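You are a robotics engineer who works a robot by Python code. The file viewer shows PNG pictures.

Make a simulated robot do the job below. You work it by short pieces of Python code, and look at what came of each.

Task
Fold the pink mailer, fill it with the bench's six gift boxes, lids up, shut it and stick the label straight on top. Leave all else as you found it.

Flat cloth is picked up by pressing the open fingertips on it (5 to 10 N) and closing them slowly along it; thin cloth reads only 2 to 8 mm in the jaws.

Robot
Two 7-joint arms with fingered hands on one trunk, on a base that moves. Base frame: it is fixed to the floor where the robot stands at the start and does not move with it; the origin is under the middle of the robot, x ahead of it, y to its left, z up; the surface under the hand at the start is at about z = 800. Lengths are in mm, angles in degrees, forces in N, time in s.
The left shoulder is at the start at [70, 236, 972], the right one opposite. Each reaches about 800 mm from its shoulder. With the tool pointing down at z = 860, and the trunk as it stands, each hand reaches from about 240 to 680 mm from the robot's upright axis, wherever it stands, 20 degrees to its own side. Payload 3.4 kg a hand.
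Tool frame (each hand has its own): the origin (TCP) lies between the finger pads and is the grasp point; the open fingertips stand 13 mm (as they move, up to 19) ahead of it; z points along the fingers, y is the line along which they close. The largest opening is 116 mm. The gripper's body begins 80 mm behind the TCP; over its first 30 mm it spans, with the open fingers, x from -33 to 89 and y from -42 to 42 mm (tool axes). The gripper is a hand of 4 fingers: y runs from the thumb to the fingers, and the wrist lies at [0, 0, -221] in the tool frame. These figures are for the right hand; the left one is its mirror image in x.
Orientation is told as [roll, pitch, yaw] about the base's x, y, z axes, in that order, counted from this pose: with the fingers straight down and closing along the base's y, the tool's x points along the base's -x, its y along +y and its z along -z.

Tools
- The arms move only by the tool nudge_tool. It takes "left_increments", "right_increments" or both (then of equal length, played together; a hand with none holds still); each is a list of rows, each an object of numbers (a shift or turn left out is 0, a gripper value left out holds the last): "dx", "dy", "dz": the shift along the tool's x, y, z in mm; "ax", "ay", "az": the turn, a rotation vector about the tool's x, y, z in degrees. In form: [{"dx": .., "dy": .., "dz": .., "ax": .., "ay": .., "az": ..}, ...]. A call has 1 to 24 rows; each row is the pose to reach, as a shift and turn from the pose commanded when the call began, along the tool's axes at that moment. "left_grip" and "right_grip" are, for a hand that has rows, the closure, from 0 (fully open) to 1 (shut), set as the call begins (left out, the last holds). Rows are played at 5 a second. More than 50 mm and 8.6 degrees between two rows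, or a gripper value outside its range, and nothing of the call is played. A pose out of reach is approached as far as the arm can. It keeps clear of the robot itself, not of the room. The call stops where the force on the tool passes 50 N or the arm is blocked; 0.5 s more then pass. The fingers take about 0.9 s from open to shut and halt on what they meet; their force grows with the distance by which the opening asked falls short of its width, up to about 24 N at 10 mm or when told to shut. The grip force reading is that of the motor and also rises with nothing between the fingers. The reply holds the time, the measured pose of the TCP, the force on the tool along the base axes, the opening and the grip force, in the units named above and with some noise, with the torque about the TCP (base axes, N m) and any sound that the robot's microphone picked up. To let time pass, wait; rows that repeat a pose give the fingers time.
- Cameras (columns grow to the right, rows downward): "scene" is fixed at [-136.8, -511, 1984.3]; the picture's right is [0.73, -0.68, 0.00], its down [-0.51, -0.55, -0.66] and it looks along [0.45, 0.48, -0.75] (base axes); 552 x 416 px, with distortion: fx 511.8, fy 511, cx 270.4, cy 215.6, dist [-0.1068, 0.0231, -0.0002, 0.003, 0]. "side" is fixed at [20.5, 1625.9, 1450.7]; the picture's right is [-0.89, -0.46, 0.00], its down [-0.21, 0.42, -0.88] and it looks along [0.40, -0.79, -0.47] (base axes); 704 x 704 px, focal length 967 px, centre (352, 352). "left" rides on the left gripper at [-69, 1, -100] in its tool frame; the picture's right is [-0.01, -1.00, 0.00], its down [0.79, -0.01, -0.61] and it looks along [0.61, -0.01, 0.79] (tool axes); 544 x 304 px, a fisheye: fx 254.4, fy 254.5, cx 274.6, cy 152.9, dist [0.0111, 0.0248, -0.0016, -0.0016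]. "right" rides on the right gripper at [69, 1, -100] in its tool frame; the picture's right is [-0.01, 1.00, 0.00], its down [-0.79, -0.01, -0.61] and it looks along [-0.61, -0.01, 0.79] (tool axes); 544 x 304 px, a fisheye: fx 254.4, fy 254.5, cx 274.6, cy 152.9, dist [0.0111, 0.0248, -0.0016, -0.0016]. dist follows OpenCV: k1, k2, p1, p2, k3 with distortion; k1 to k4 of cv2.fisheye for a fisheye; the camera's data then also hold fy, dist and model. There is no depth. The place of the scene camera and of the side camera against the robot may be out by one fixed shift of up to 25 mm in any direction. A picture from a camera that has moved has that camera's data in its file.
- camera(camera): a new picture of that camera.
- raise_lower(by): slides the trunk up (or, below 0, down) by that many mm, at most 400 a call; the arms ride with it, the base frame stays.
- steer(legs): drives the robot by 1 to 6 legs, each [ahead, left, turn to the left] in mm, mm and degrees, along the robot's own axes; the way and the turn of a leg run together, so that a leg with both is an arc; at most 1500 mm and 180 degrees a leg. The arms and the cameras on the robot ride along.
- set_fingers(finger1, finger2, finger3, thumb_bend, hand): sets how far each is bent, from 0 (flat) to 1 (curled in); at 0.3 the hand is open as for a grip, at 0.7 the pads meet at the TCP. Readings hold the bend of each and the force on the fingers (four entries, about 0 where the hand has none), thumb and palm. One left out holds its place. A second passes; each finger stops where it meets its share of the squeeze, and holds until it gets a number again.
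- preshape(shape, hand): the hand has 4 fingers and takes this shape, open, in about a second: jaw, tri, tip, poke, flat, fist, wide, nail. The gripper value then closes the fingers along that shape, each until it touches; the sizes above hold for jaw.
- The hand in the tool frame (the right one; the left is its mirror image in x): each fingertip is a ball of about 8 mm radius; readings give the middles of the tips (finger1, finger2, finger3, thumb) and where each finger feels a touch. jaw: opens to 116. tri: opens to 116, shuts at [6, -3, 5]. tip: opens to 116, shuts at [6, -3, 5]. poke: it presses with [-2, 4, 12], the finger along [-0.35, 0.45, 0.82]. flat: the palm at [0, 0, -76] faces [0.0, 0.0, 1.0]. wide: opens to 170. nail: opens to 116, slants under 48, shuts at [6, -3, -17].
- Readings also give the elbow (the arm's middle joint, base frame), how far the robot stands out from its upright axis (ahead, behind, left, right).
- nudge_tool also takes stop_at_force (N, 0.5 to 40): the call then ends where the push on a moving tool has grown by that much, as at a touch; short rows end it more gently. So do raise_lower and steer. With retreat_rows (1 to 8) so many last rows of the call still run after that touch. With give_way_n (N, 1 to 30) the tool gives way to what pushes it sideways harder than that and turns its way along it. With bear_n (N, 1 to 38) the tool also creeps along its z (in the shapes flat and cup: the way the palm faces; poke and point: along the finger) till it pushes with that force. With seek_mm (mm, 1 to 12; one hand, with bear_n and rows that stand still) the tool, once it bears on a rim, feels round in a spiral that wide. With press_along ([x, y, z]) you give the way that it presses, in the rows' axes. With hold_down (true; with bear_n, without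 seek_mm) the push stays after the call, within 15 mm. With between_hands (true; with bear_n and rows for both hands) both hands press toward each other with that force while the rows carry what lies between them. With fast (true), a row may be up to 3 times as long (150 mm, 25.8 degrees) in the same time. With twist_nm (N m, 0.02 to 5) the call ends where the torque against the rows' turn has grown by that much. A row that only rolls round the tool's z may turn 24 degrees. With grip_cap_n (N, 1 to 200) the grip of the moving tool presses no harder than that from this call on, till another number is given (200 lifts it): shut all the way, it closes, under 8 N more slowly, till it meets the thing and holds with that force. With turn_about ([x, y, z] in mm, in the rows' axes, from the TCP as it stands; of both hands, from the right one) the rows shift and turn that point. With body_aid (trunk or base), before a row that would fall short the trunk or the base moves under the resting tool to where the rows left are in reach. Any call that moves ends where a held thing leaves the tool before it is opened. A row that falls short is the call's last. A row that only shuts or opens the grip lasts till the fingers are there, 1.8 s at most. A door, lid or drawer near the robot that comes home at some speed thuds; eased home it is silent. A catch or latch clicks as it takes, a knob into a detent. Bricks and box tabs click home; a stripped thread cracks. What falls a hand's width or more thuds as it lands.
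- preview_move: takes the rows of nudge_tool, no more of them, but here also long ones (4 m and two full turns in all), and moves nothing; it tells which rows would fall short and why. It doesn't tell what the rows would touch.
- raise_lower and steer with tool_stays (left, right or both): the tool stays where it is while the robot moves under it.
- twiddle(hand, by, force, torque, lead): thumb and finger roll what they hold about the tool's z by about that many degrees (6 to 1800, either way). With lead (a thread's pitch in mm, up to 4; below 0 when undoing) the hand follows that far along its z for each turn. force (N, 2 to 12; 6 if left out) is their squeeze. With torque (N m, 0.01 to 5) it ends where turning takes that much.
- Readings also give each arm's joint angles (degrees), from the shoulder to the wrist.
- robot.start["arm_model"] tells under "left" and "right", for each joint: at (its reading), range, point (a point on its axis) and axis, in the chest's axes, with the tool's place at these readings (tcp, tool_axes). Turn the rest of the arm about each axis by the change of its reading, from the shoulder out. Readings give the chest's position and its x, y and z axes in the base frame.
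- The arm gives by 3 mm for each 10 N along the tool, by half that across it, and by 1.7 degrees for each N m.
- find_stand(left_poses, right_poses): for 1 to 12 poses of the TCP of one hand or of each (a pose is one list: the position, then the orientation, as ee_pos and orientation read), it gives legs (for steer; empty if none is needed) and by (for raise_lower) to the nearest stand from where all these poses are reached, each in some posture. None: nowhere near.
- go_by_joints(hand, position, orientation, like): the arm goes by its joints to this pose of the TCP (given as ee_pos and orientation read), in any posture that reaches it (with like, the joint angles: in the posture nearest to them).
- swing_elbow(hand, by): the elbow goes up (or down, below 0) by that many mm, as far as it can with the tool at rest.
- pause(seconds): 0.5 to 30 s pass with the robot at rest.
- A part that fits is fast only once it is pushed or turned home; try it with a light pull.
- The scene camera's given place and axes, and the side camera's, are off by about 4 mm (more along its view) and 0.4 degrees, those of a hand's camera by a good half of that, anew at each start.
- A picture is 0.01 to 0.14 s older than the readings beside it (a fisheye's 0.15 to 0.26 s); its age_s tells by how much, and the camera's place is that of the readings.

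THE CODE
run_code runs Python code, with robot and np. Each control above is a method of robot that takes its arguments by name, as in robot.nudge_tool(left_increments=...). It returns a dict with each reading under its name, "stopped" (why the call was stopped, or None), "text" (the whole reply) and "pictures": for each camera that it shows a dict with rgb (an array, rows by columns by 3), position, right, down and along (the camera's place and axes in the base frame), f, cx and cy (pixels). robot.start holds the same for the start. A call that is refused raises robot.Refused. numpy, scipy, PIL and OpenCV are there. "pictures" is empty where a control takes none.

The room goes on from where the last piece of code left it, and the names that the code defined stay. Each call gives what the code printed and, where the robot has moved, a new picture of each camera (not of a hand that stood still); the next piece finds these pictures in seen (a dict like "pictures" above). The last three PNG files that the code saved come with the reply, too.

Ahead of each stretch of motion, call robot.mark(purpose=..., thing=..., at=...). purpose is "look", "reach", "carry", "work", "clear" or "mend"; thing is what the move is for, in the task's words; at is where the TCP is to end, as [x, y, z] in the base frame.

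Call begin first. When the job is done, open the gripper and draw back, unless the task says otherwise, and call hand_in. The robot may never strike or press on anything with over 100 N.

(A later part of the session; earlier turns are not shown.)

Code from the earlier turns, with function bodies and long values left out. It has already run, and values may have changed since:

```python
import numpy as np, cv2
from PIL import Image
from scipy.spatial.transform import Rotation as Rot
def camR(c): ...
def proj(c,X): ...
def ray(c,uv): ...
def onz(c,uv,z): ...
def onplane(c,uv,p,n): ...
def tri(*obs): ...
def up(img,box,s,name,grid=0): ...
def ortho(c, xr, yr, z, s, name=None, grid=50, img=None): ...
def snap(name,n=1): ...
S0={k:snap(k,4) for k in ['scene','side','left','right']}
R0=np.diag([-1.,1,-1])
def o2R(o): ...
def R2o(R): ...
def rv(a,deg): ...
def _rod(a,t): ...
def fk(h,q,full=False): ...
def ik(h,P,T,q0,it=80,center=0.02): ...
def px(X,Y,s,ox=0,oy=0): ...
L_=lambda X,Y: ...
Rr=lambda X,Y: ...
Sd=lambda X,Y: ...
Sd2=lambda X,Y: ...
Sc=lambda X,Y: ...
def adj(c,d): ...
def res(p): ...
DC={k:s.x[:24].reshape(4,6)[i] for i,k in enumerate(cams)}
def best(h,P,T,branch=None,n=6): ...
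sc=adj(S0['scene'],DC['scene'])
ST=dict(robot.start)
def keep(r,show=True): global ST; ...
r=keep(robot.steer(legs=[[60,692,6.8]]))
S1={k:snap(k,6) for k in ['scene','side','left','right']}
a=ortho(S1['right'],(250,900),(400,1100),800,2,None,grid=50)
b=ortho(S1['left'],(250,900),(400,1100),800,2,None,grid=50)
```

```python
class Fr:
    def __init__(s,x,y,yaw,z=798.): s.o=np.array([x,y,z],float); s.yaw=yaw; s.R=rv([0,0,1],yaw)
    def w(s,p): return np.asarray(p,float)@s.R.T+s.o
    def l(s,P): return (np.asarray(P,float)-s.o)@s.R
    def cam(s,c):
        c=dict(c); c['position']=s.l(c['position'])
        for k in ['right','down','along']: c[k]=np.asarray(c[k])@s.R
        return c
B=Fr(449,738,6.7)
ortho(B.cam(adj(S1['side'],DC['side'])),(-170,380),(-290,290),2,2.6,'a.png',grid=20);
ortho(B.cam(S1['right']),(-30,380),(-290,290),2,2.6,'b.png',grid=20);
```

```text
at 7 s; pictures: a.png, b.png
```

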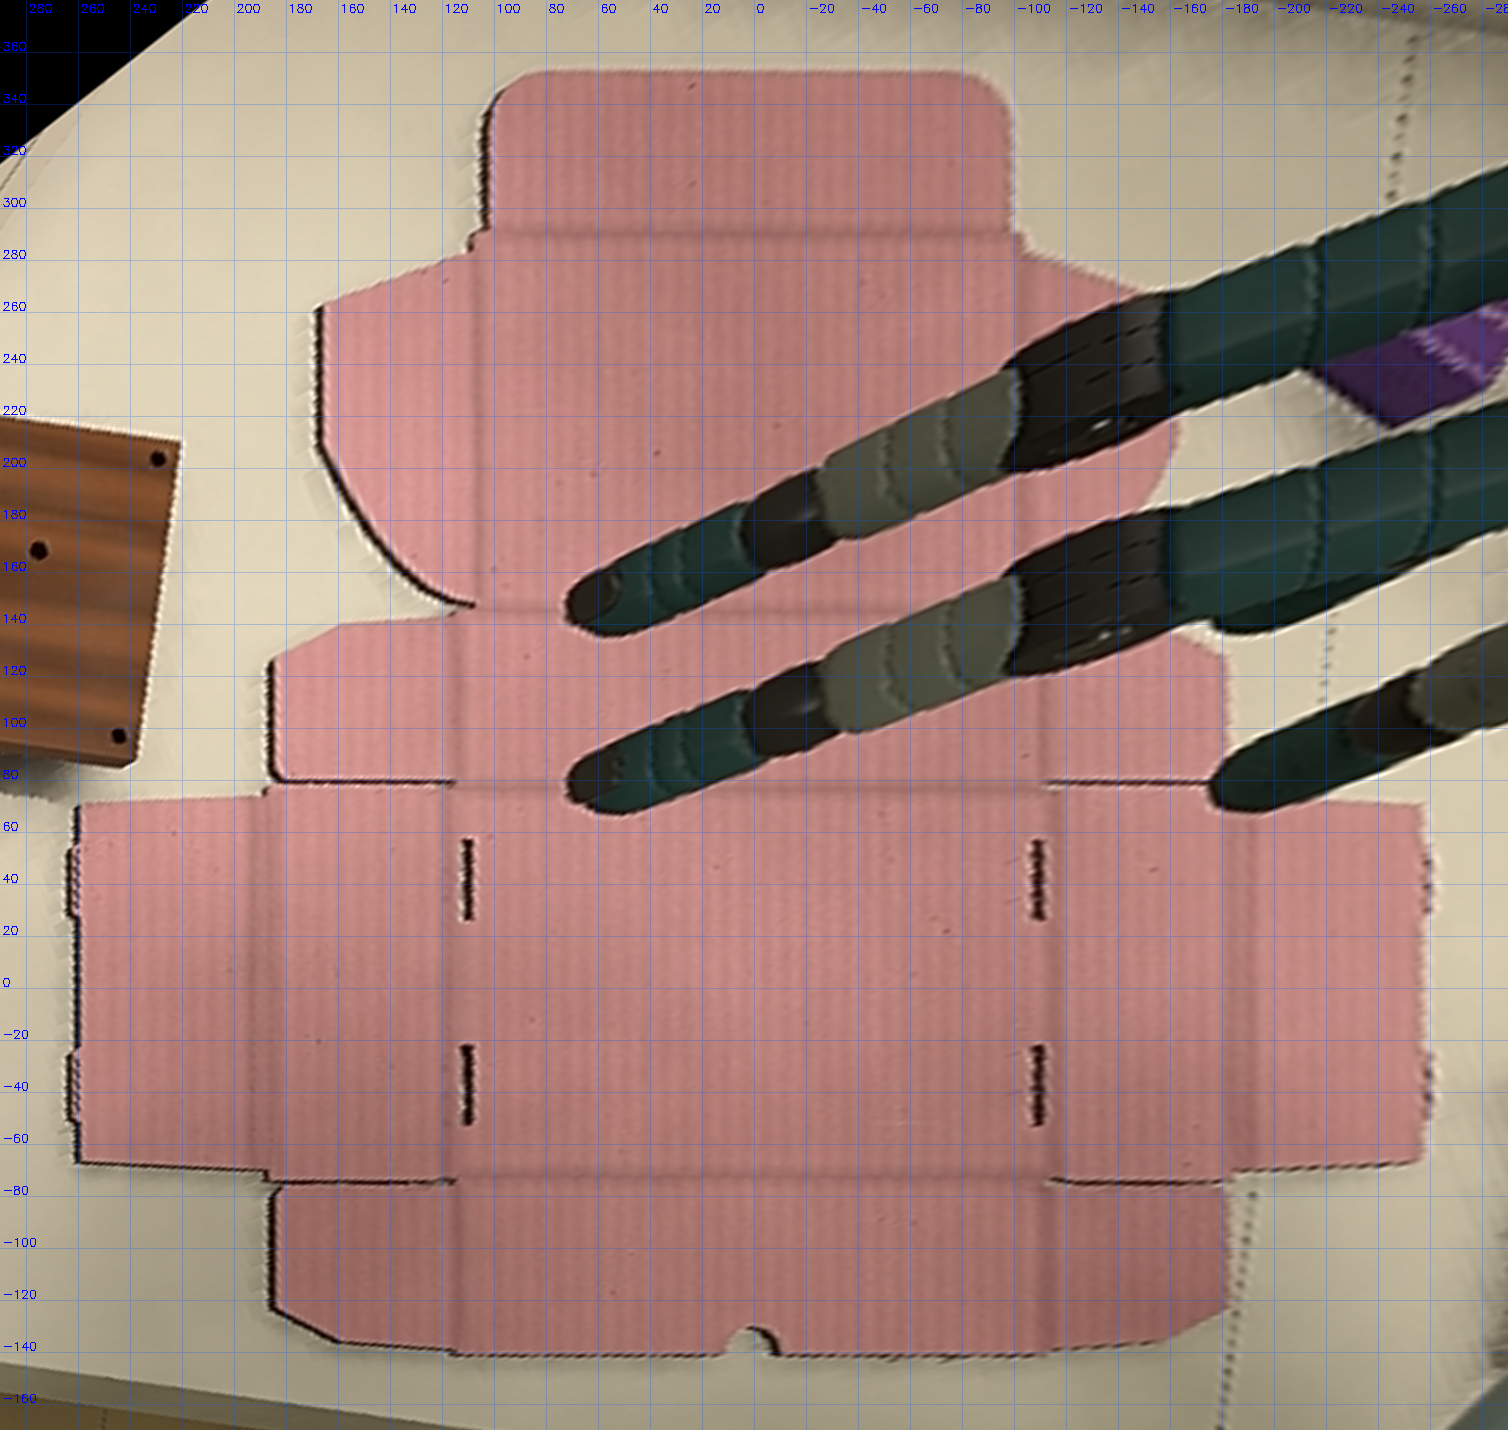

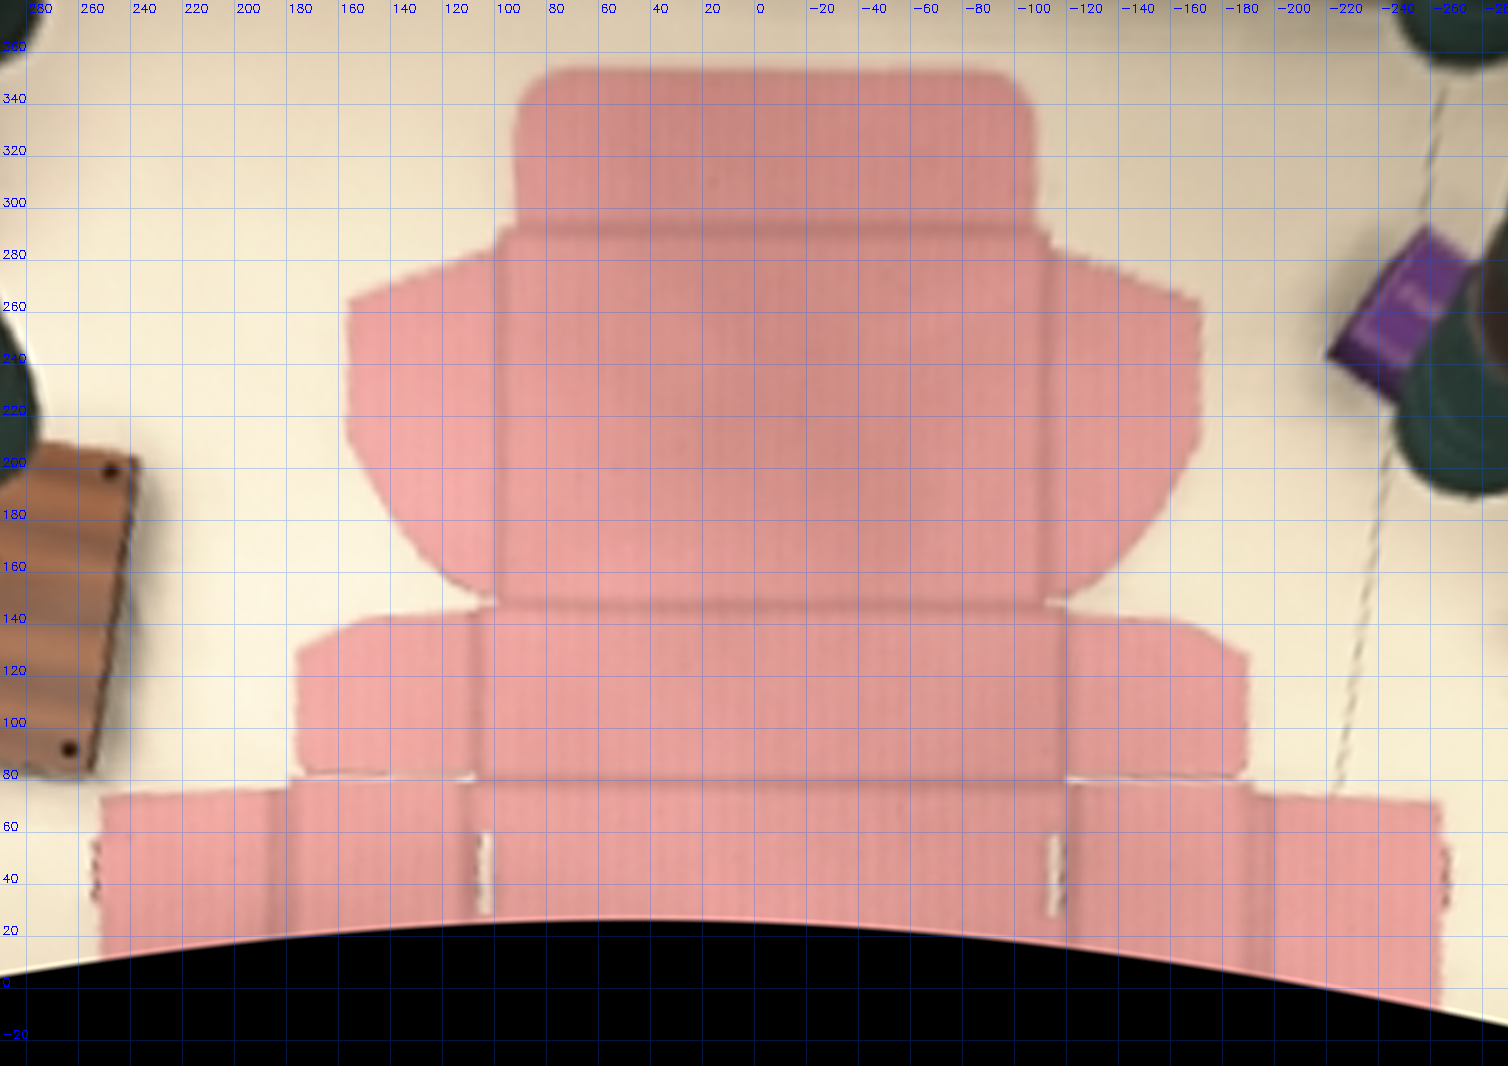

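```python
lib3=r'''
from scipy.spatial.transform import Slerp
def meas(h,r=None):
    r=r or ST; return np.array(r[h+'_ee_pos'],float),o2R(r[h+'_orientation'])
CMD={}
def sync(h=None):
    for k in ([h] if h else ['left','right']): CMD[k]=meas(k)
def ang(A,Bm): return np.degrees(np.linalg.norm(Rot.from_matrix(A.T@Bm).as_rotvec()))
def dense(start,wps,rnd=20,mm=40,dg=8):
    W=[start]+list(wps); Ps=[W[0][0]]; Qs=[Rot.from_matrix(W[0][1]).as_quat()]
    for (p0,r0),(p1,r1) in zip(W[:-1],W[1:]):
        n=max(1,int(np.ceil(max(np.linalg.norm(p1-p0),ang(r0,r1)*mm/dg))))
        s=np.arange(1,n+1)/n; sl=Slerp([0,1],Rot.from_matrix([r0,r1]))(s).as_quat()
        for a,q in zip(s,sl):
            Ps.append(p0+(p1-p0)*a); Qs.append(q if q@Qs[-1]>0 else -q)
    A=np.c_[np.array(Ps),np.array(Qs)]
    k=int(min(rnd,(len(A)-1)//2))
    if k>1 and len(wps)>1:
        Ap=np.vstack([2*A[0]-A[k:0:-1],A,2*A[-1]-A[-2:-k-2:-1]]); ker=np.ones(2*k+1)/(2*k+1)
        A=np.stack([np.convolve(Ap[:,i],ker,'valid') for i in range(7)],1)
    Rq=Rot.from_quat(A[:,3:])
    c=np.maximum(np.linalg.norm(np.diff(A[:,:3],axis=0),axis=1)/mm,np.degrees((Rq[:-1].inv()*Rq[1:]).magnitude())/dg)+1e-9
    return A,np.r_[0,np.cumsum(c)]
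def sample(A,c,n,ease=True):
    v=np.ones(n)
    if ease and n>=4: v[0]=.55; v[-1]=.45
    if ease and n>=8: v[-2]=.8
    s=np.cumsum(v)/v.sum()*c[-1]
    X=np.stack([np.interp(s,c,A[:,i]) for i in range(7)],1)
    return [(x[:3],Rot.from_quat(x[3:]).as_matrix()) for x in X]
def nrows(c,ease=True):
    n=max(1,int(np.ceil(c[-1]-1e-6)))
    if ease and n>=3: n=int(np.ceil(c[-1]+(1.2 if n>=6 else 1)))
    return n
def torows(h,poses):
    P0,R0_=CMD[h]; out=[]
    for P,R in poses:
        d=R0_.T@(P-P0); a=np.degrees(Rot.from_matrix(R0_.T@R).as_rotvec())
        out.append(dict(zip(['dx','dy','dz','ax','ay','az'],[round(float(x),3) for x in np.r_[d,a]])))
    return out
def plan(left=None,right=None,mm=45,dg=8.3,rnd=20,ease=True,n=None):
    D={h:dense(CMD[h],w,rnd,mm,dg) for h,w in (('left',left),('right',right)) if w is not None}
    n=n or max(nrows(c,ease) for A,c in D.values())
    return {h:sample(A,c,n,ease) for h,(A,c) in D.items()}
def play(pl,lg=None,rg=None,show=True,**kw):
    n=len(next(iter(pl.values()))); k=int(np.ceil(n/24)); cut=[round(i*n/k) for i in range(k+1)]
    for a,b in zip(cut[:-1],cut[1:]):
        args={h+'_increments':torows(h,p[a:b]) for h,p in pl.items()}
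        if a==0:
            if lg is not None: args['left_grip']=float(lg)
            if rg is not None: args['right_grip']=float(rg)
        r=keep(robot.nudge_tool(**args,**kw),show)
        odd=bool(r['stopped']) or 'bear_n' in kw or 'give_way_n' in kw
        for h,p in pl.items():
            CMD[h]=p[b-1]
            P,R=meas(h); F=np.array(r[h+'_force']); f=R.T@F
            if odd or (np.linalg.norm(P-CMD[h][0])>2.5+.35*np.linalg.norm(F)):
                if not odd: print('  ! off by',(P-CMD[h][0]).round(1))
                if np.linalg.norm(F)<1.5: f=f*0
                CMD[h]=(P-R@(f*[.15,.15,.3]),CMD[h][1] if ang(R,CMD[h][1])<1.5 else R)
        ex=[l for l in r['text'].split('\n') if not l.startswith(('t:','left_','right_','trunk','robot x','stands','chest'))]
        if ex and any(ex): print('  >>',' | '.join(ex))
        if r['stopped']: break
    return r
def go(left=None,right=None,lg=None,rg=None,mm=45,dg=8.3,rnd=20,ease=True,n=None,show=True,**kw):
    return play(plan(left,right,mm,dg,rnd,ease,n),lg,rg,show,**kw)
def prev(left=None,right=None,**kw):
    pl=plan(left,right,**kw); n=len(next(iter(pl.values()))); idx=np.unique(np.linspace(0,n-1,min(n,24)).round().astype(int))
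    r=robot.preview_move(**{h+'_increments':torows(h,[p[i] for i in idx]) for h,p in pl.items()}); print(n,'rows;',r['text'][:700]); return r
def PB(p,yaw=0,tu=0,tv=0,F=None):
    # pose in frame F: yaw about up, then turn tu about u and tv about v
    F=F or B
    return F.w(p),F.R@rv([0,1,0],tv)@rv([1,0,0],tu)@rv([0,0,1],yaw)@R0
def tips(h,F=None):
    P,R=meas(h); X=np.array(ST[h+'_fingertips'])@R.T+P
    return (F or B).l(X).round(1)
def mark(p,t,at): robot.mark(purpose=p,thing=t,at=[float(round(x)) for x in at])
'''
open('lib3.py','w').write(lib3); exec(lib3)
sync()
mark('reach','front wall of the pink mailer',B.w([-125,-60,60]))
r=keep(robot.preshape(shape='nail',hand='right'))
print(r['right_fingertips'],r['right_bend'])
Lw=[PB([-30,220,200],-90),PB([-5,50,95],-180)]
Rw=[PB([-125,-60,70],90)]
prev(left=Lw,right=Rw)
```

```text
t=8.0 stop=None
  l pos [322.1, 1111.0, 1099.6] ori [-0.1, 0.1, 6.6] F [0.4, -0.3, 0.6] w 115.7 gf 0.1
  r pos [514.8, 778.4, 1180.3] ori [0.0, 0.1, 6.5] F [0.6, -0.4, 1.3] w 116.0 gf 0.0
[[18.9, 66.3, 4.6], [-18.7, 65.8, 4.8], [-19.2, -65.8, 4.9], [18.4, -65.6, 5.2]] [0.3, 0.3, 0.3, 0.3]
23 rows; left hand would fall short: row 20, 21, 22, 23 (row 20: joint 1, 2 at its end (1 is at the shoulder); short by 11.0 mm and 4.0 degrees; another posture of the arm reaches the last pose; with body_aid the robot looks for a place from which the rows are in reach)
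left fingertips at the last pose, as now bent (base frame): [[426.0, 717.0, 888.0], [464.0, 721.0, 888.0], [449.0, 852.0, 888.0], [411.0, 848.0, 888.0]]
right fingertips at the last pose, as now bent (base frame): [[266.0, 635.0, 862.0], [262.0, 672.0, 862.0], [393.0, 688.0, 862.0], [397.0, 650.0, 862.0]]
at 8 s; pictures: scene, side
```

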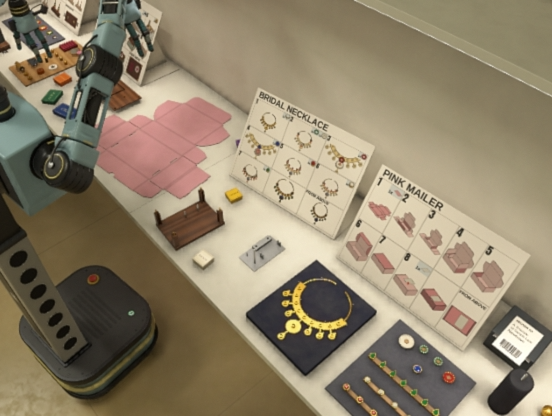

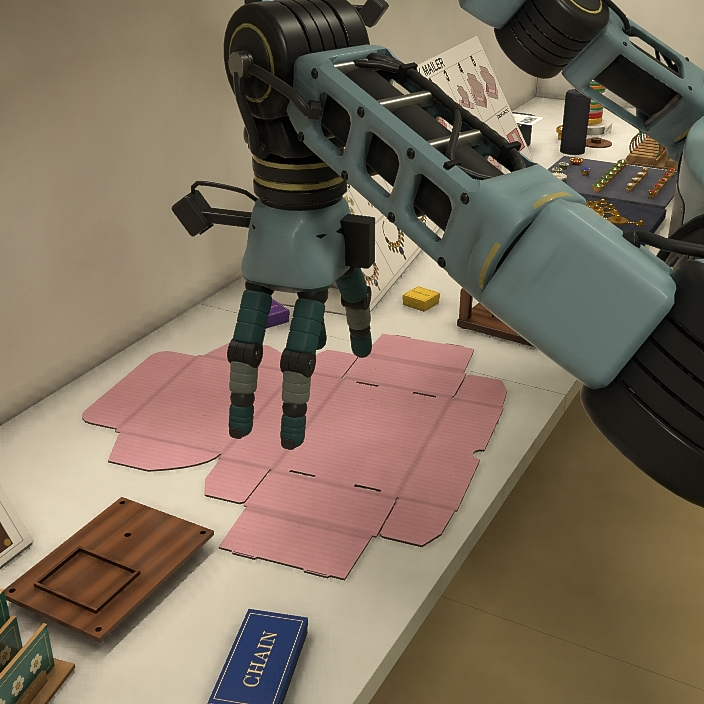

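```python
def tochest(P,R):
    C=np.array(ST['chest axes']).T; return C.T@(P-np.array(ST['chest position'])),C.T@R
def fkw(h,q):
    C=np.array(ST['chest axes']).T; o=np.array(ST['chest position']); p,R,pts,_=fk(h,q,True); return C@p+o,C@R,pts@C.T+o
def jpath(h,q1,n=8):
    q0=np.array(ST[h+'_joint angles'])
    for s in np.linspace(0,1,n+1):
        p,R,pts=fkw(h,q0+(q1-q0)*s); print(round(s,2),'tcp',B.l(p).round(),'z',(B.R.T@R[:,2]).round(2),'elbow',B.l(pts[3]).round())
P,R=PB([-5,50,110],-180)
for q0 in ([80,26,91,98,-81,-86,-30],[40,35,55,98,-50,-86,-30]):
    qL,e,m=ik('left',*tochest(P,R),q0,center=0.0); print(qL.round(),e,m)
    jpath('left',qL)
print(ST['right_joint angles'])
prev(right=[PB([-125,-60,70],90)])
```

```text
[  55.  -22.   19.   88.  -96. -114.  171.] 419.75966859501693 1.0
0.0 tcp [-84. 384. 301.] z [ 0.  0. -1.] elbow [-342.  499.  408.]
0.12 tcp [-32. 462. 293.] z [ 0.27  0.1  -0.96] elbow [-334.  511.  336.]
0.25 tcp [  3. 530. 276.] z [ 0.41  0.23 -0.88] elbow [-311.  503.  267.]
0.38 tcp [ 24. 578. 246.] z [ 0.42  0.36 -0.83] elbow [-276.  474.  208.]
0.5 tcp [ 37. 593. 208.] z [ 0.33  0.47 -0.82] elbow [-235.  427.  167.]
0.62 tcp [ 46. 574. 177.] z [ 0.19  0.53 -0.82] elbow [-193.  365.  145.]
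0.75 tcp [ 51. 526. 166.] z [ 0.03  0.58 -0.81] elbow [-158.  293.  144.]
0.88 tcp [ 50. 457. 187.] z [-0.13  0.63 -0.76] elbow [-136.  218.  163.]
1.0 tcp [ 36. 378. 240.] z [-0.25  0.71 -0.66] elbow [-134.  143.  196.]
[  29.  -22.  -12.  106.  -43. -114.  -96.] 182.057400008513 1.0
0.0 tcp [-84. 384. 301.] z [ 0.  0. -1.] elbow [-342.  499.  408.]
0.12 tcp [-49. 430. 249.] z [ 0.11  0.02 -0.99] elbow [-332.  511.  333.]
0.25 tcp [-16. 453. 190.] z [ 0.18  0.04 -0.98] elbow [-316.  502.  259.]
0.38 tcp [ 15. 449. 132.] z [ 0.22  0.08 -0.97] elbow [-294.  471.  192.]
0.5 tcp [ 44. 419.  85.] z [ 0.25  0.12 -0.96] elbow [-269.  421.  139.]
0.62 tcp [ 71. 367.  58.] z [ 0.28  0.17 -0.95] elbow [-245.  356.  102.]
0.75 tcp [ 90. 301.  56.] z [ 0.31  0.22 -0.93] elbow [-226.  282.   87.]
0.88 tcp [ 99. 230.  82.] z [ 0.35  0.27 -0.9 ] elbow [-214.  204.   92.]
1.0 tcp [ 94. 163. 134.] z [ 0.4   0.31 -0.86] elbow [-214.  129.  116.]
[126.6, -15.4, -103.8, 23.6, -53.6, 112.9, 132.1]
13 rows; every row is in reach
right fingertips at the last pose, as now bent (base frame): [[266.0, 635.0, 862.0], [262.0, 672.0, 862.0], [393.0, 688.0, 862.0], [397.0, 650.0, 862.0]]
at 8 s; pictures: scene, side
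```

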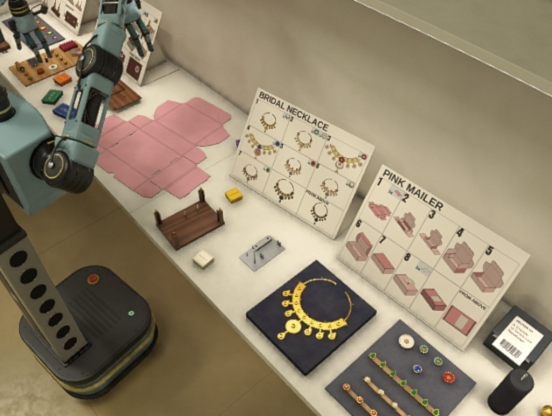

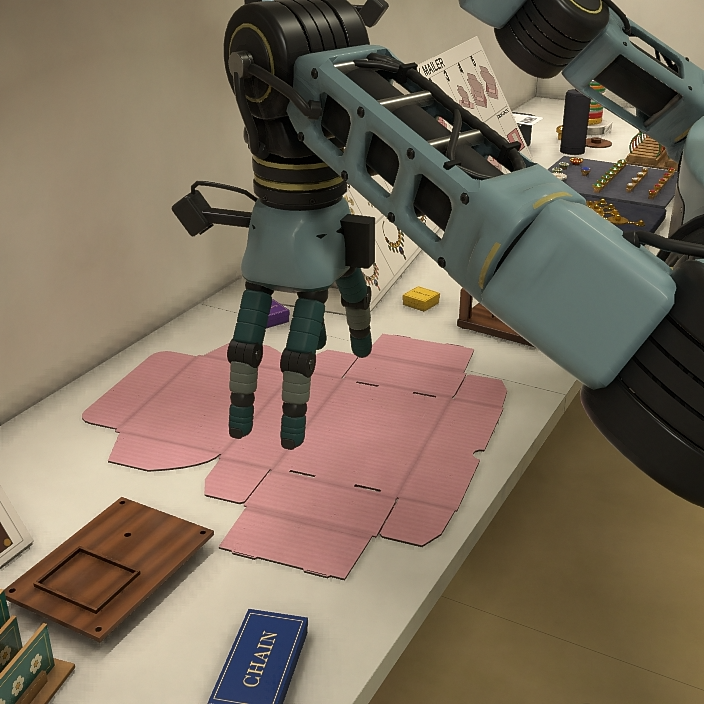

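```python
for q0 in ([80,26,-91,98,81,-86,-20],[45,25,-60,98,45,-95,-20]):
    qL,e,m=ik('left',*tochest(P,R),q0,center=0.0); print(qL.round(),e,m)
    jpath('left',qL)
for via in ([[-20,330,230,-50],[0,200,150,-110]],[[40,380,200,-40],[40,200,130,-120]],[[-60,380,120,-60],[-20,200,100,-130]]):
    prev(left=[PB(v[:3],v[3]) for v in via]+[PB([-5,50,95],-180)])
```

```text
[ 87.  27. -85. 104.  88. -94. -13.] 2.100579240069347e-13 21.012677822430703
0.0 tcp [-84. 384. 301.] z [ 0.  0. -1.] elbow [-342.  499.  408.]
0.12 tcp [-72. 390. 260.] z [ 0.01 -0.14 -0.99] elbow [-340.  510.  360.]
0.25 tcp [-54. 370. 219.] z [-0.   -0.27 -0.96] elbow [-323.  510.  316.]
0.38 tcp [-32. 328. 184.] z [-0.03 -0.36 -0.93] elbow [-292.  501.  279.]
0.5 tcp [-12. 270. 160.] z [-0.08 -0.39 -0.92] elbow [-252.  482.  256.]
0.62 tcp [ -0. 203. 144.] z [-0.12 -0.38 -0.92] elbow [-207.  455.  248.]
0.75 tcp [  2. 138. 134.] z [-0.14 -0.3  -0.95] elbow [-165.  420.  256.]
0.88 tcp [ -2.  85. 123.] z [-0.1  -0.17 -0.98] elbow [-129.  381.  278.]
1.0 tcp [ -5.  50. 110.] z [ 0.  0. -1.] elbow [-103.  338.  311.]
[  63.   21.  -60.  104.   69. -114.  -18.] 3.034670150562239e-06 1.0
0.0 tcp [-84. 384. 301.] z [ 0.  0. -1.] elbow [-342.  499.  408.]
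0.12 tcp [-75. 398. 258.] z [-0.01 -0.1  -0.99] elbow [-338.  510.  357.]
0.25 tcp [-62. 390. 211.] z [-0.04 -0.19 -0.98] elbow [-322.  510.  307.]
0.38 tcp [-44. 359. 169.] z [-0.08 -0.25 -0.96] elbow [-295.  499.  264.]
0.5 tcp [-25. 311. 136.] z [-0.12 -0.28 -0.95] elbow [-260.  477.  230.]
0.62 tcp [ -9. 249. 115.] z [-0.15 -0.26 -0.95] elbow [-220.  445.  208.]
0.75 tcp [ -0. 182. 105.] z [-0.15 -0.2  -0.97] elbow [-180.  406.  199.]
0.88 tcp [  1. 114. 105.] z [-0.11 -0.11 -0.99] elbow [-144.  360.  202.]
1.0 tcp [ -5.  50. 110.] z [ 0.  0. -1.] elbow [-116.  310.  217.]
23 rows; left hand would fall short: row 20, 21, 22, 23 (row 20: joint 1, 2 at its end (1 is at the shoulder); short by 11.0 mm and 4.0 degrees; another posture of the arm reaches the last pose; with body_aid the robot looks for a place from which the rows are in reach)
left fingertips at the last pose, as now bent (base frame): [[426.0, 717.0, 888.0], [464.0, 721.0, 888.0], [449.0, 852.0, 888.0], [411.0, 848.0, 888.0]]
23 rows; left hand would fall short: row 20, 21, 22, 23 (row 20: joint 1, 2 at its end (1 is at the shoulder); short by 14.0 mm and 5.0 degrees; another posture of the arm reaches the last pose; with body_aid the robot looks for a place from which the rows are in reach)
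left fingertips at the last pose, as now bent (base frame): [[426.0, 717.0, 888.0], [464.0, 721.0, 888.0], [449.0, 852.0, 888.0], [411.0, 848.0, 888.0]]
23 rows; every row is in reach
left fingertips at the last pose, as now bent (base frame): [[426.0, 717.0, 888.0], [464.0, 721.0, 888.0], [449.0, 852.0, 888.0], [411.0, 848.0, 888.0]]
at 8 s; pictures: scene, side
```

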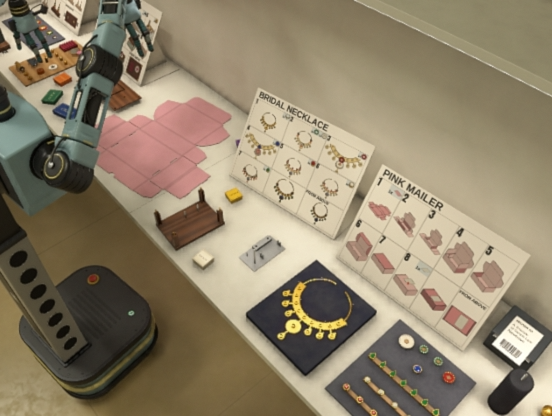

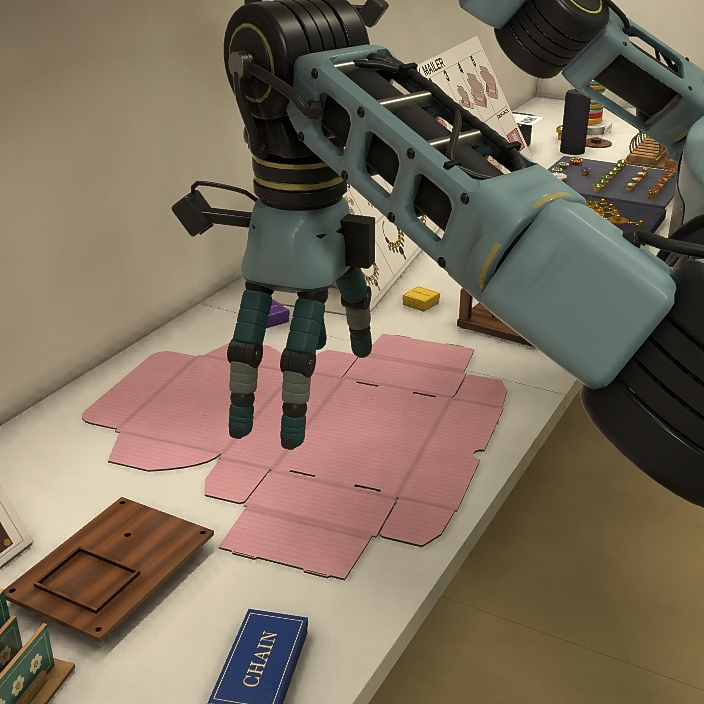

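```python
mark('reach','pink mailer',B.w([-125,-60,70]))
r=keep(robot.steer(legs=[[40,0,0]])); sync(); print(r['robot x, y, heading'])
mark('reach','front wall of the pink mailer',B.w([-125,-60,70]))
r=go(right=[PB([-125,-60,70],90)],rg=0.62)
print(r['right_fingertips'],r['right_bend'],r['right_joint angles'])
P,R=PB([-5,50,110],-180)
qL,e,m=ik('left',*tochest(P,R),[80,26,-85,104,85,-92,-15],center=0.0); print(qL.round(),e,m)
jpath('left',qL)
```

```text
t=9.7 stop=None
  l pos [361.2, 1115.7, 1098.0] ori [-0.1, 0.0, 6.6] F [0.2, -0.5, -0.6] w 115.7 gf 0.0
  r pos [553.0, 782.2, 1181.3] ori [0.0, 0.1, 6.5] F [-0.2, -0.2, 0.0] w 116.0 gf 0.1
[59.8, 691.6, 6.7]
t=13.3 stop=None
  l pos [362.8, 1115.8, 1098.2] ori [-0.1, 0.1, 6.6] F [1.1, 0.0, -1.0] w 115.7 gf 0.0
  r pos [332.9, 664.3, 866.3] ori [-0.2, 0.0, 96.7] F [-0.8, -0.4, -0.3] w 44.2 gf 0.1
  >> right joints allow a turn about the tool's z of: [70.0, -270.0]
[[19.2, 27.0, -14.1], [-19.2, 26.6, -14.3], [-19.2, -26.9, -13.5], [18.8, -26.4, -15.0]] [0.59, 0.59, 0.59, 0.48] [110.2, 28.2, -112.7, 137.7, -87.2, 68.5, 105.3]
[ 84.  30. -83. 113.  87. -96.  -7.] 2.8682295249347484e-13 18.93851700857131
0.0 tcp [-44. 384. 302.] z [ 0.  0. -1.] elbow [-303.  498.  409.]
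0.12 tcp [-36. 387. 260.] z [-0.   -0.13 -0.99] elbow [-301.  508.  363.]
0.25 tcp [-21. 366. 218.] z [-0.02 -0.24 -0.97] elbow [-285.  510.  319.]
0.38 tcp [ -4. 323. 184.] z [-0.05 -0.32 -0.95] elbow [-256.  501.  283.]
0.5 tcp [ 11. 265. 160.] z [-0.09 -0.35 -0.93] elbow [-218.  483.  259.]
0.62 tcp [ 18. 200. 145.] z [-0.12 -0.33 -0.94] elbow [-175.  458.  249.]
0.75 tcp [ 16. 137. 135.] z [-0.13 -0.26 -0.96] elbow [-133.  425.  253.]
0.88 tcp [  6.  85. 124.] z [-0.09 -0.15 -0.98] elbow [-96. 388. 272.]
1.0 tcp [ -5.  50. 110.] z [ 0. -0. -1.] elbow [-69. 346. 301.]
at 13 s; pictures: scene, right, left, side
```

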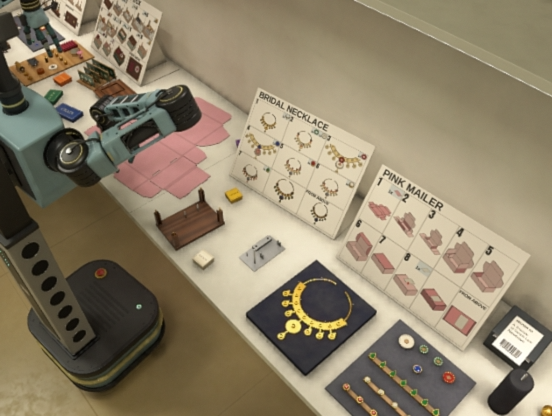

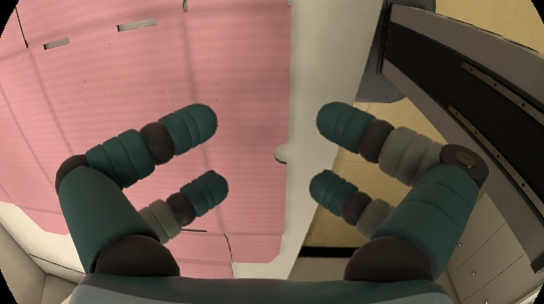

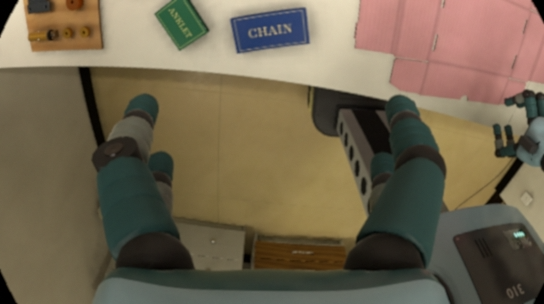

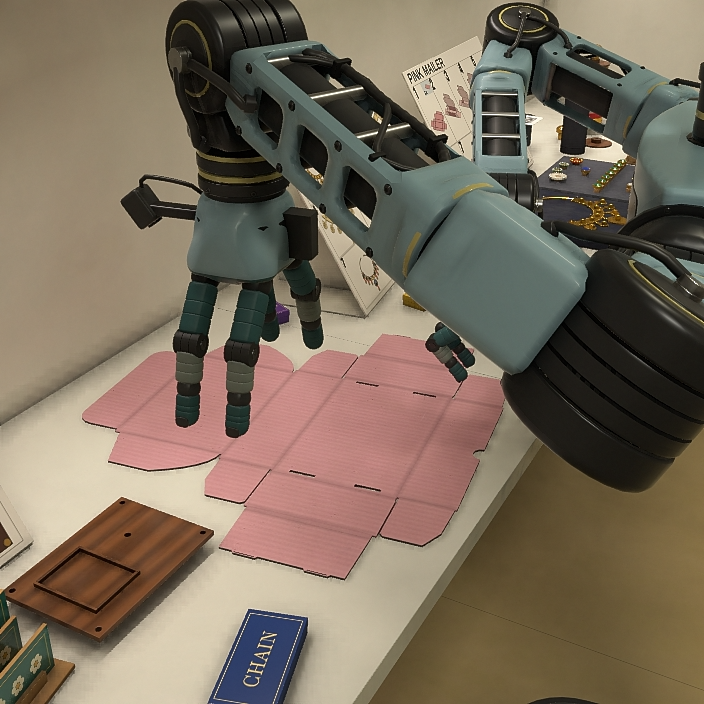

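```python
S2={k:snap(k,3) for k in ['side','left','right']}
mark('reach','base of the pink mailer',P)
r=keep(robot.go_by_joints(hand='left',position=P.round(1).tolist(),orientation=R2o(R).round(2).tolist(),like=qL.round(1).tolist())); sync('left')
print(r['left_joint angles'],r['left_elbow'],r['robot x, y, heading'],r['chest position'])
S3={k:snap(k,3) for k in ['side','left','right']}
ortho(B.cam(S3['left']),(-170,380),(-290,290),2,2.2,'a.png',grid=20);
ortho(B.cam(S3['right']),(-250,120),(-220,200),2,3,'b.png',grid=20);
```

```text
t=16.5 stop=None
  l pos [439.2, 789.6, 908.1] ori [0.2, -0.2, -173.3] F [-0.7, 0.5, 0.2] w 115.7 gf 0.0
  r pos [331.4, 663.6, 866.9] ori [-0.1, 0.0, 96.6] F [0.3, 0.1, 0.0] w 44.2 gf 0.1
[82.5, 29.6, -81.2, 113.7, 86.1, -97.1, -6.5] [341.4, 1073.6, 1093.8] [59.8, 691.6, 6.7] [63.6, 694.3, 1121.3]
at 16 s; pictures: scene, left, side, a.png, b.png
```

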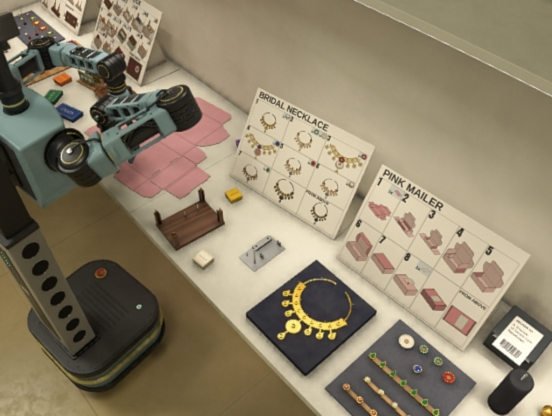

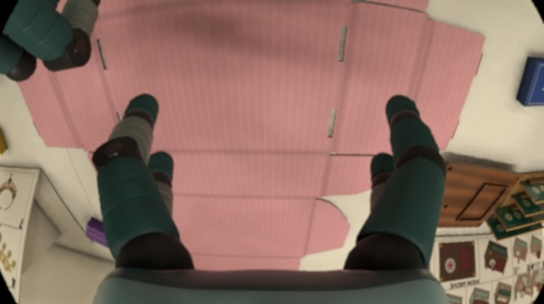

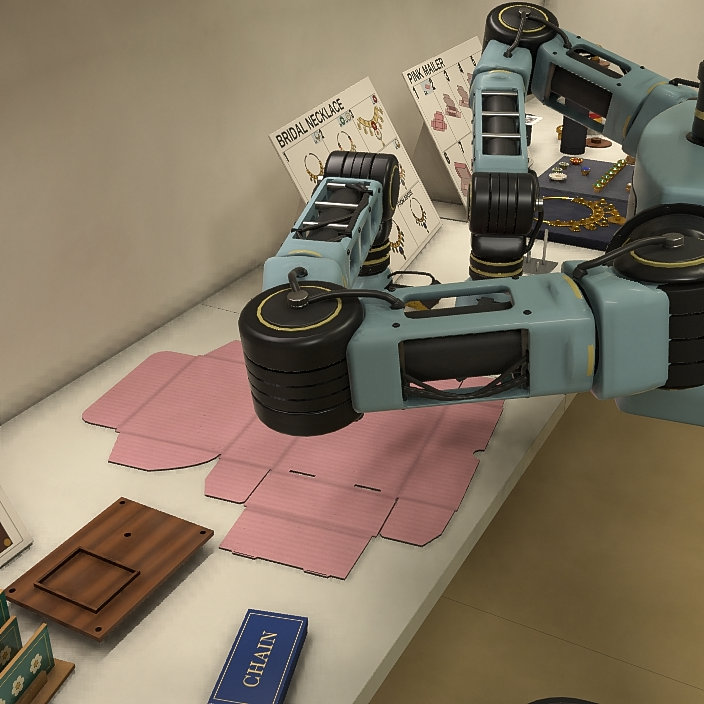

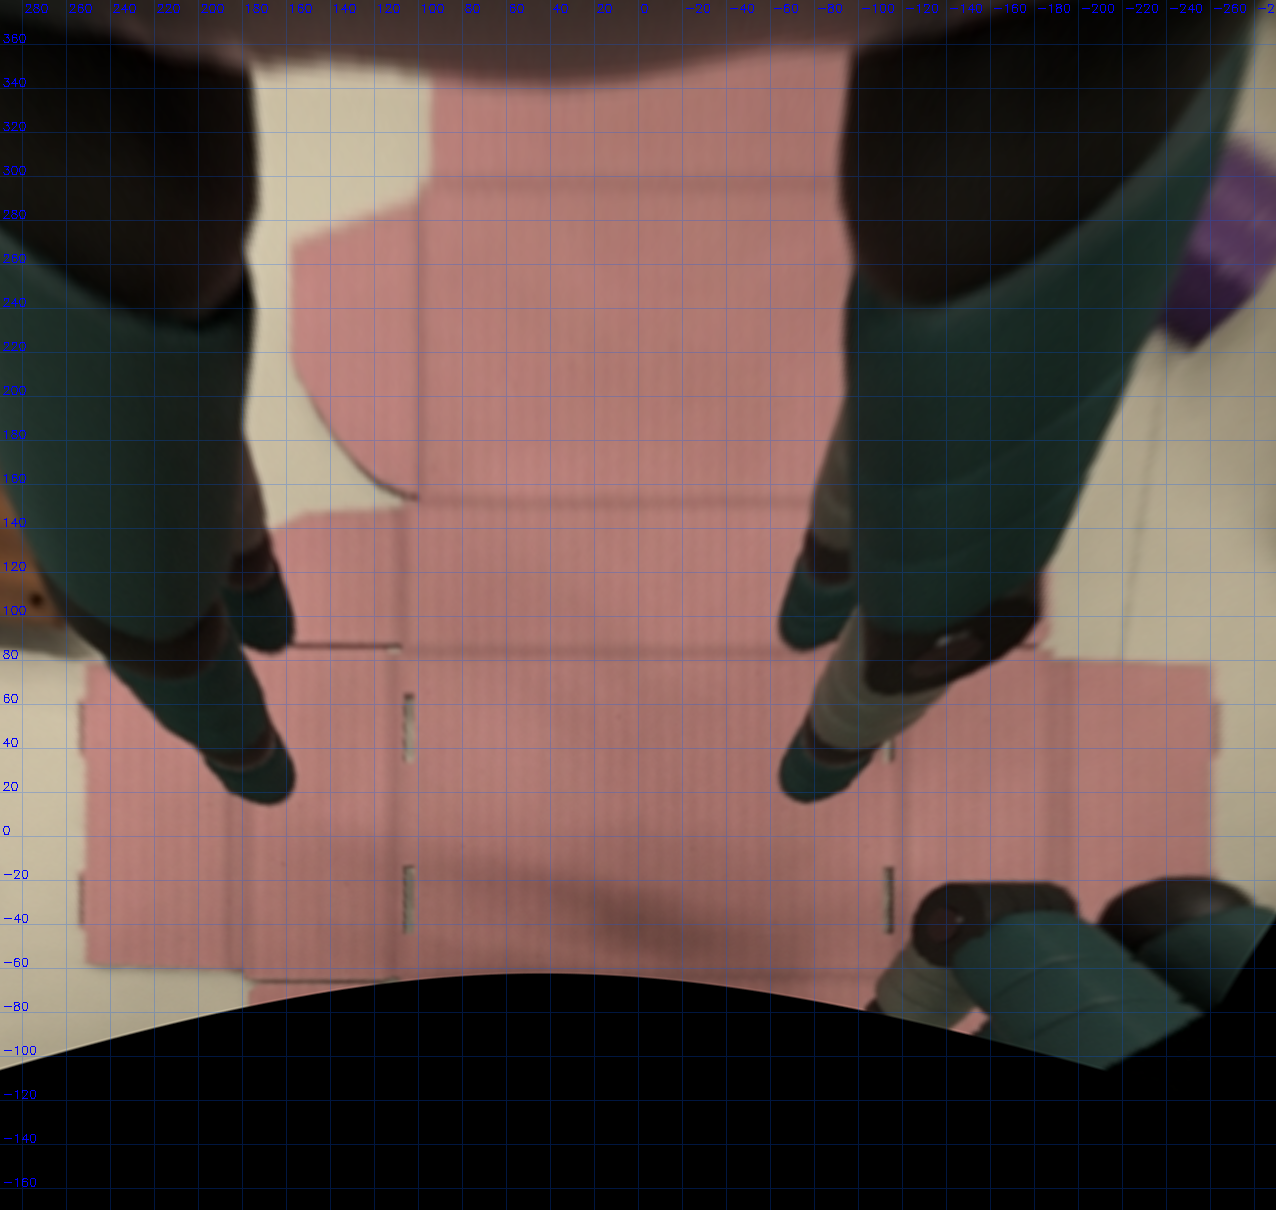

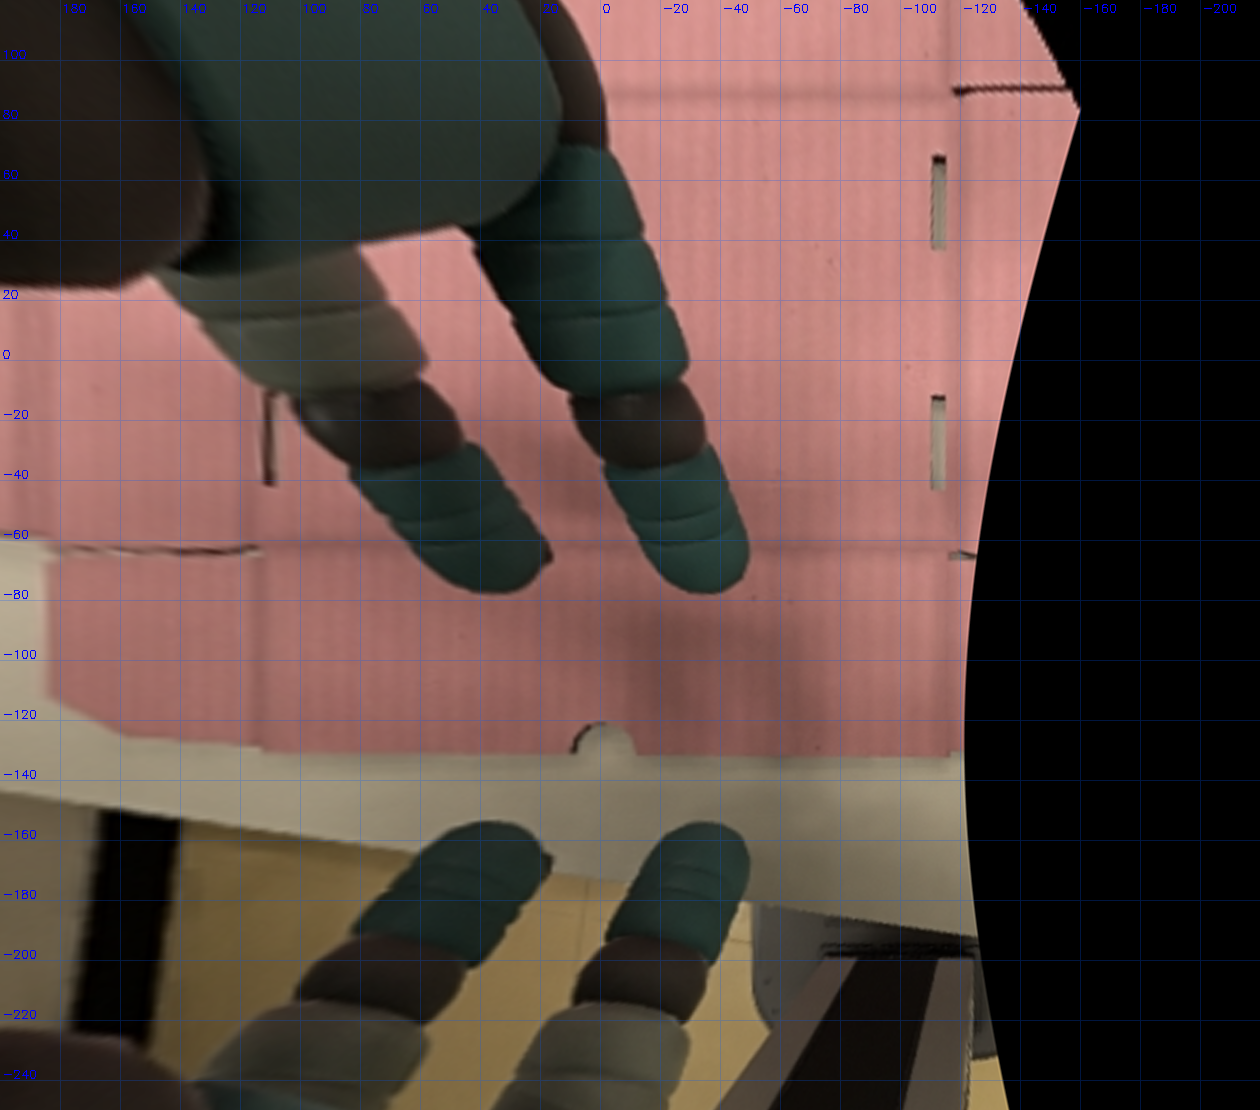

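```python
r=robot.camera(camera='right'); print(r.keys())
for i in range(4):
    c=robot.camera(camera='right')['pictures']['right']; print(c['position'],c['along'])
def toolcam(h):
    sg=1 if h=='right' else -1
    c=dict(S3[h]); P,R=meas(h)
    for k in ['right','down','along']: c[k]=R.T@c[k]
    c['position']=R.T@(c['position']-P); return c
def circ(c,X,r,n=40):
    d=X-c['position']; D=np.linalg.norm(d); d=d/D; a=np.cross(d,[0.3,0.5,0.8]); a/=np.linalg.norm(a); b=np.cross(d,a); t=np.linspace(0,2*np.pi,n)
    al=np.arcsin(r/D); return proj(c,c['position']+100*(d*np.cos(al)+np.sin(al)*(np.outer(np.cos(t),a)+np.outer(np.sin(t),b))))
def poly(im,uv,box,s,col=(255,255,0),closed=False):
    p=((np.asarray(uv)-box[:2]+.5)*s*8).round().astype(np.int32); cv2.polylines(im,[p.reshape(-1,1,2)],closed,col,1,cv2.LINE_AA,3)
for h,nm,box,s in [('left','a.png',(100,70,450,200),4),('right','b.png',(140,80,400,230),6)]:
    c=toolcam(h); print(h,c['position'].round(1),c['right'].round(3),c['along'].round(3))
    im=up(c['rgb'],box,s,None,20)
    for X in ST[h+'_fingertips']: poly(im,circ(c,np.array(X),8),np.array(box),s)
    Image.fromarray(im).save(nm)
print(ST['left_fingertips'],ST['right_fingertips'])
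```

```text
dict_keys(['stopped', 'text', 'taken', 'pictures'])
[341.6 594.3 967.4] [-0.0643  0.6029 -0.7952]
[341.6 594.3 967.4] [-0.0643  0.6029 -0.7952]
[341.6 594.3 967.4] [-0.0643  0.6029 -0.7952]
[341.6 594.3 967.4] [-0.0643  0.6029 -0.7952]
left [ -69.5    3.3 -100.2] [-0.009 -1.     0.001] [ 0.607 -0.004  0.795]
right [  70.    -2.3 -100.5] [-0.007  1.    -0.   ] [-0.606 -0.004  0.795]
[[-18.8, 66.4, 5.9], [18.5, 66.5, 5.1], [19.2, -65.6, 5.2], [-18.9, -66.2, 5.1]] [[19.2, 27.0, -14.1], [-19.2, 26.6, -14.3], [-19.2, -26.9, -13.5], [18.8, -26.4, -15.0]]
at 16 s; pictures: a.png, b.png
```

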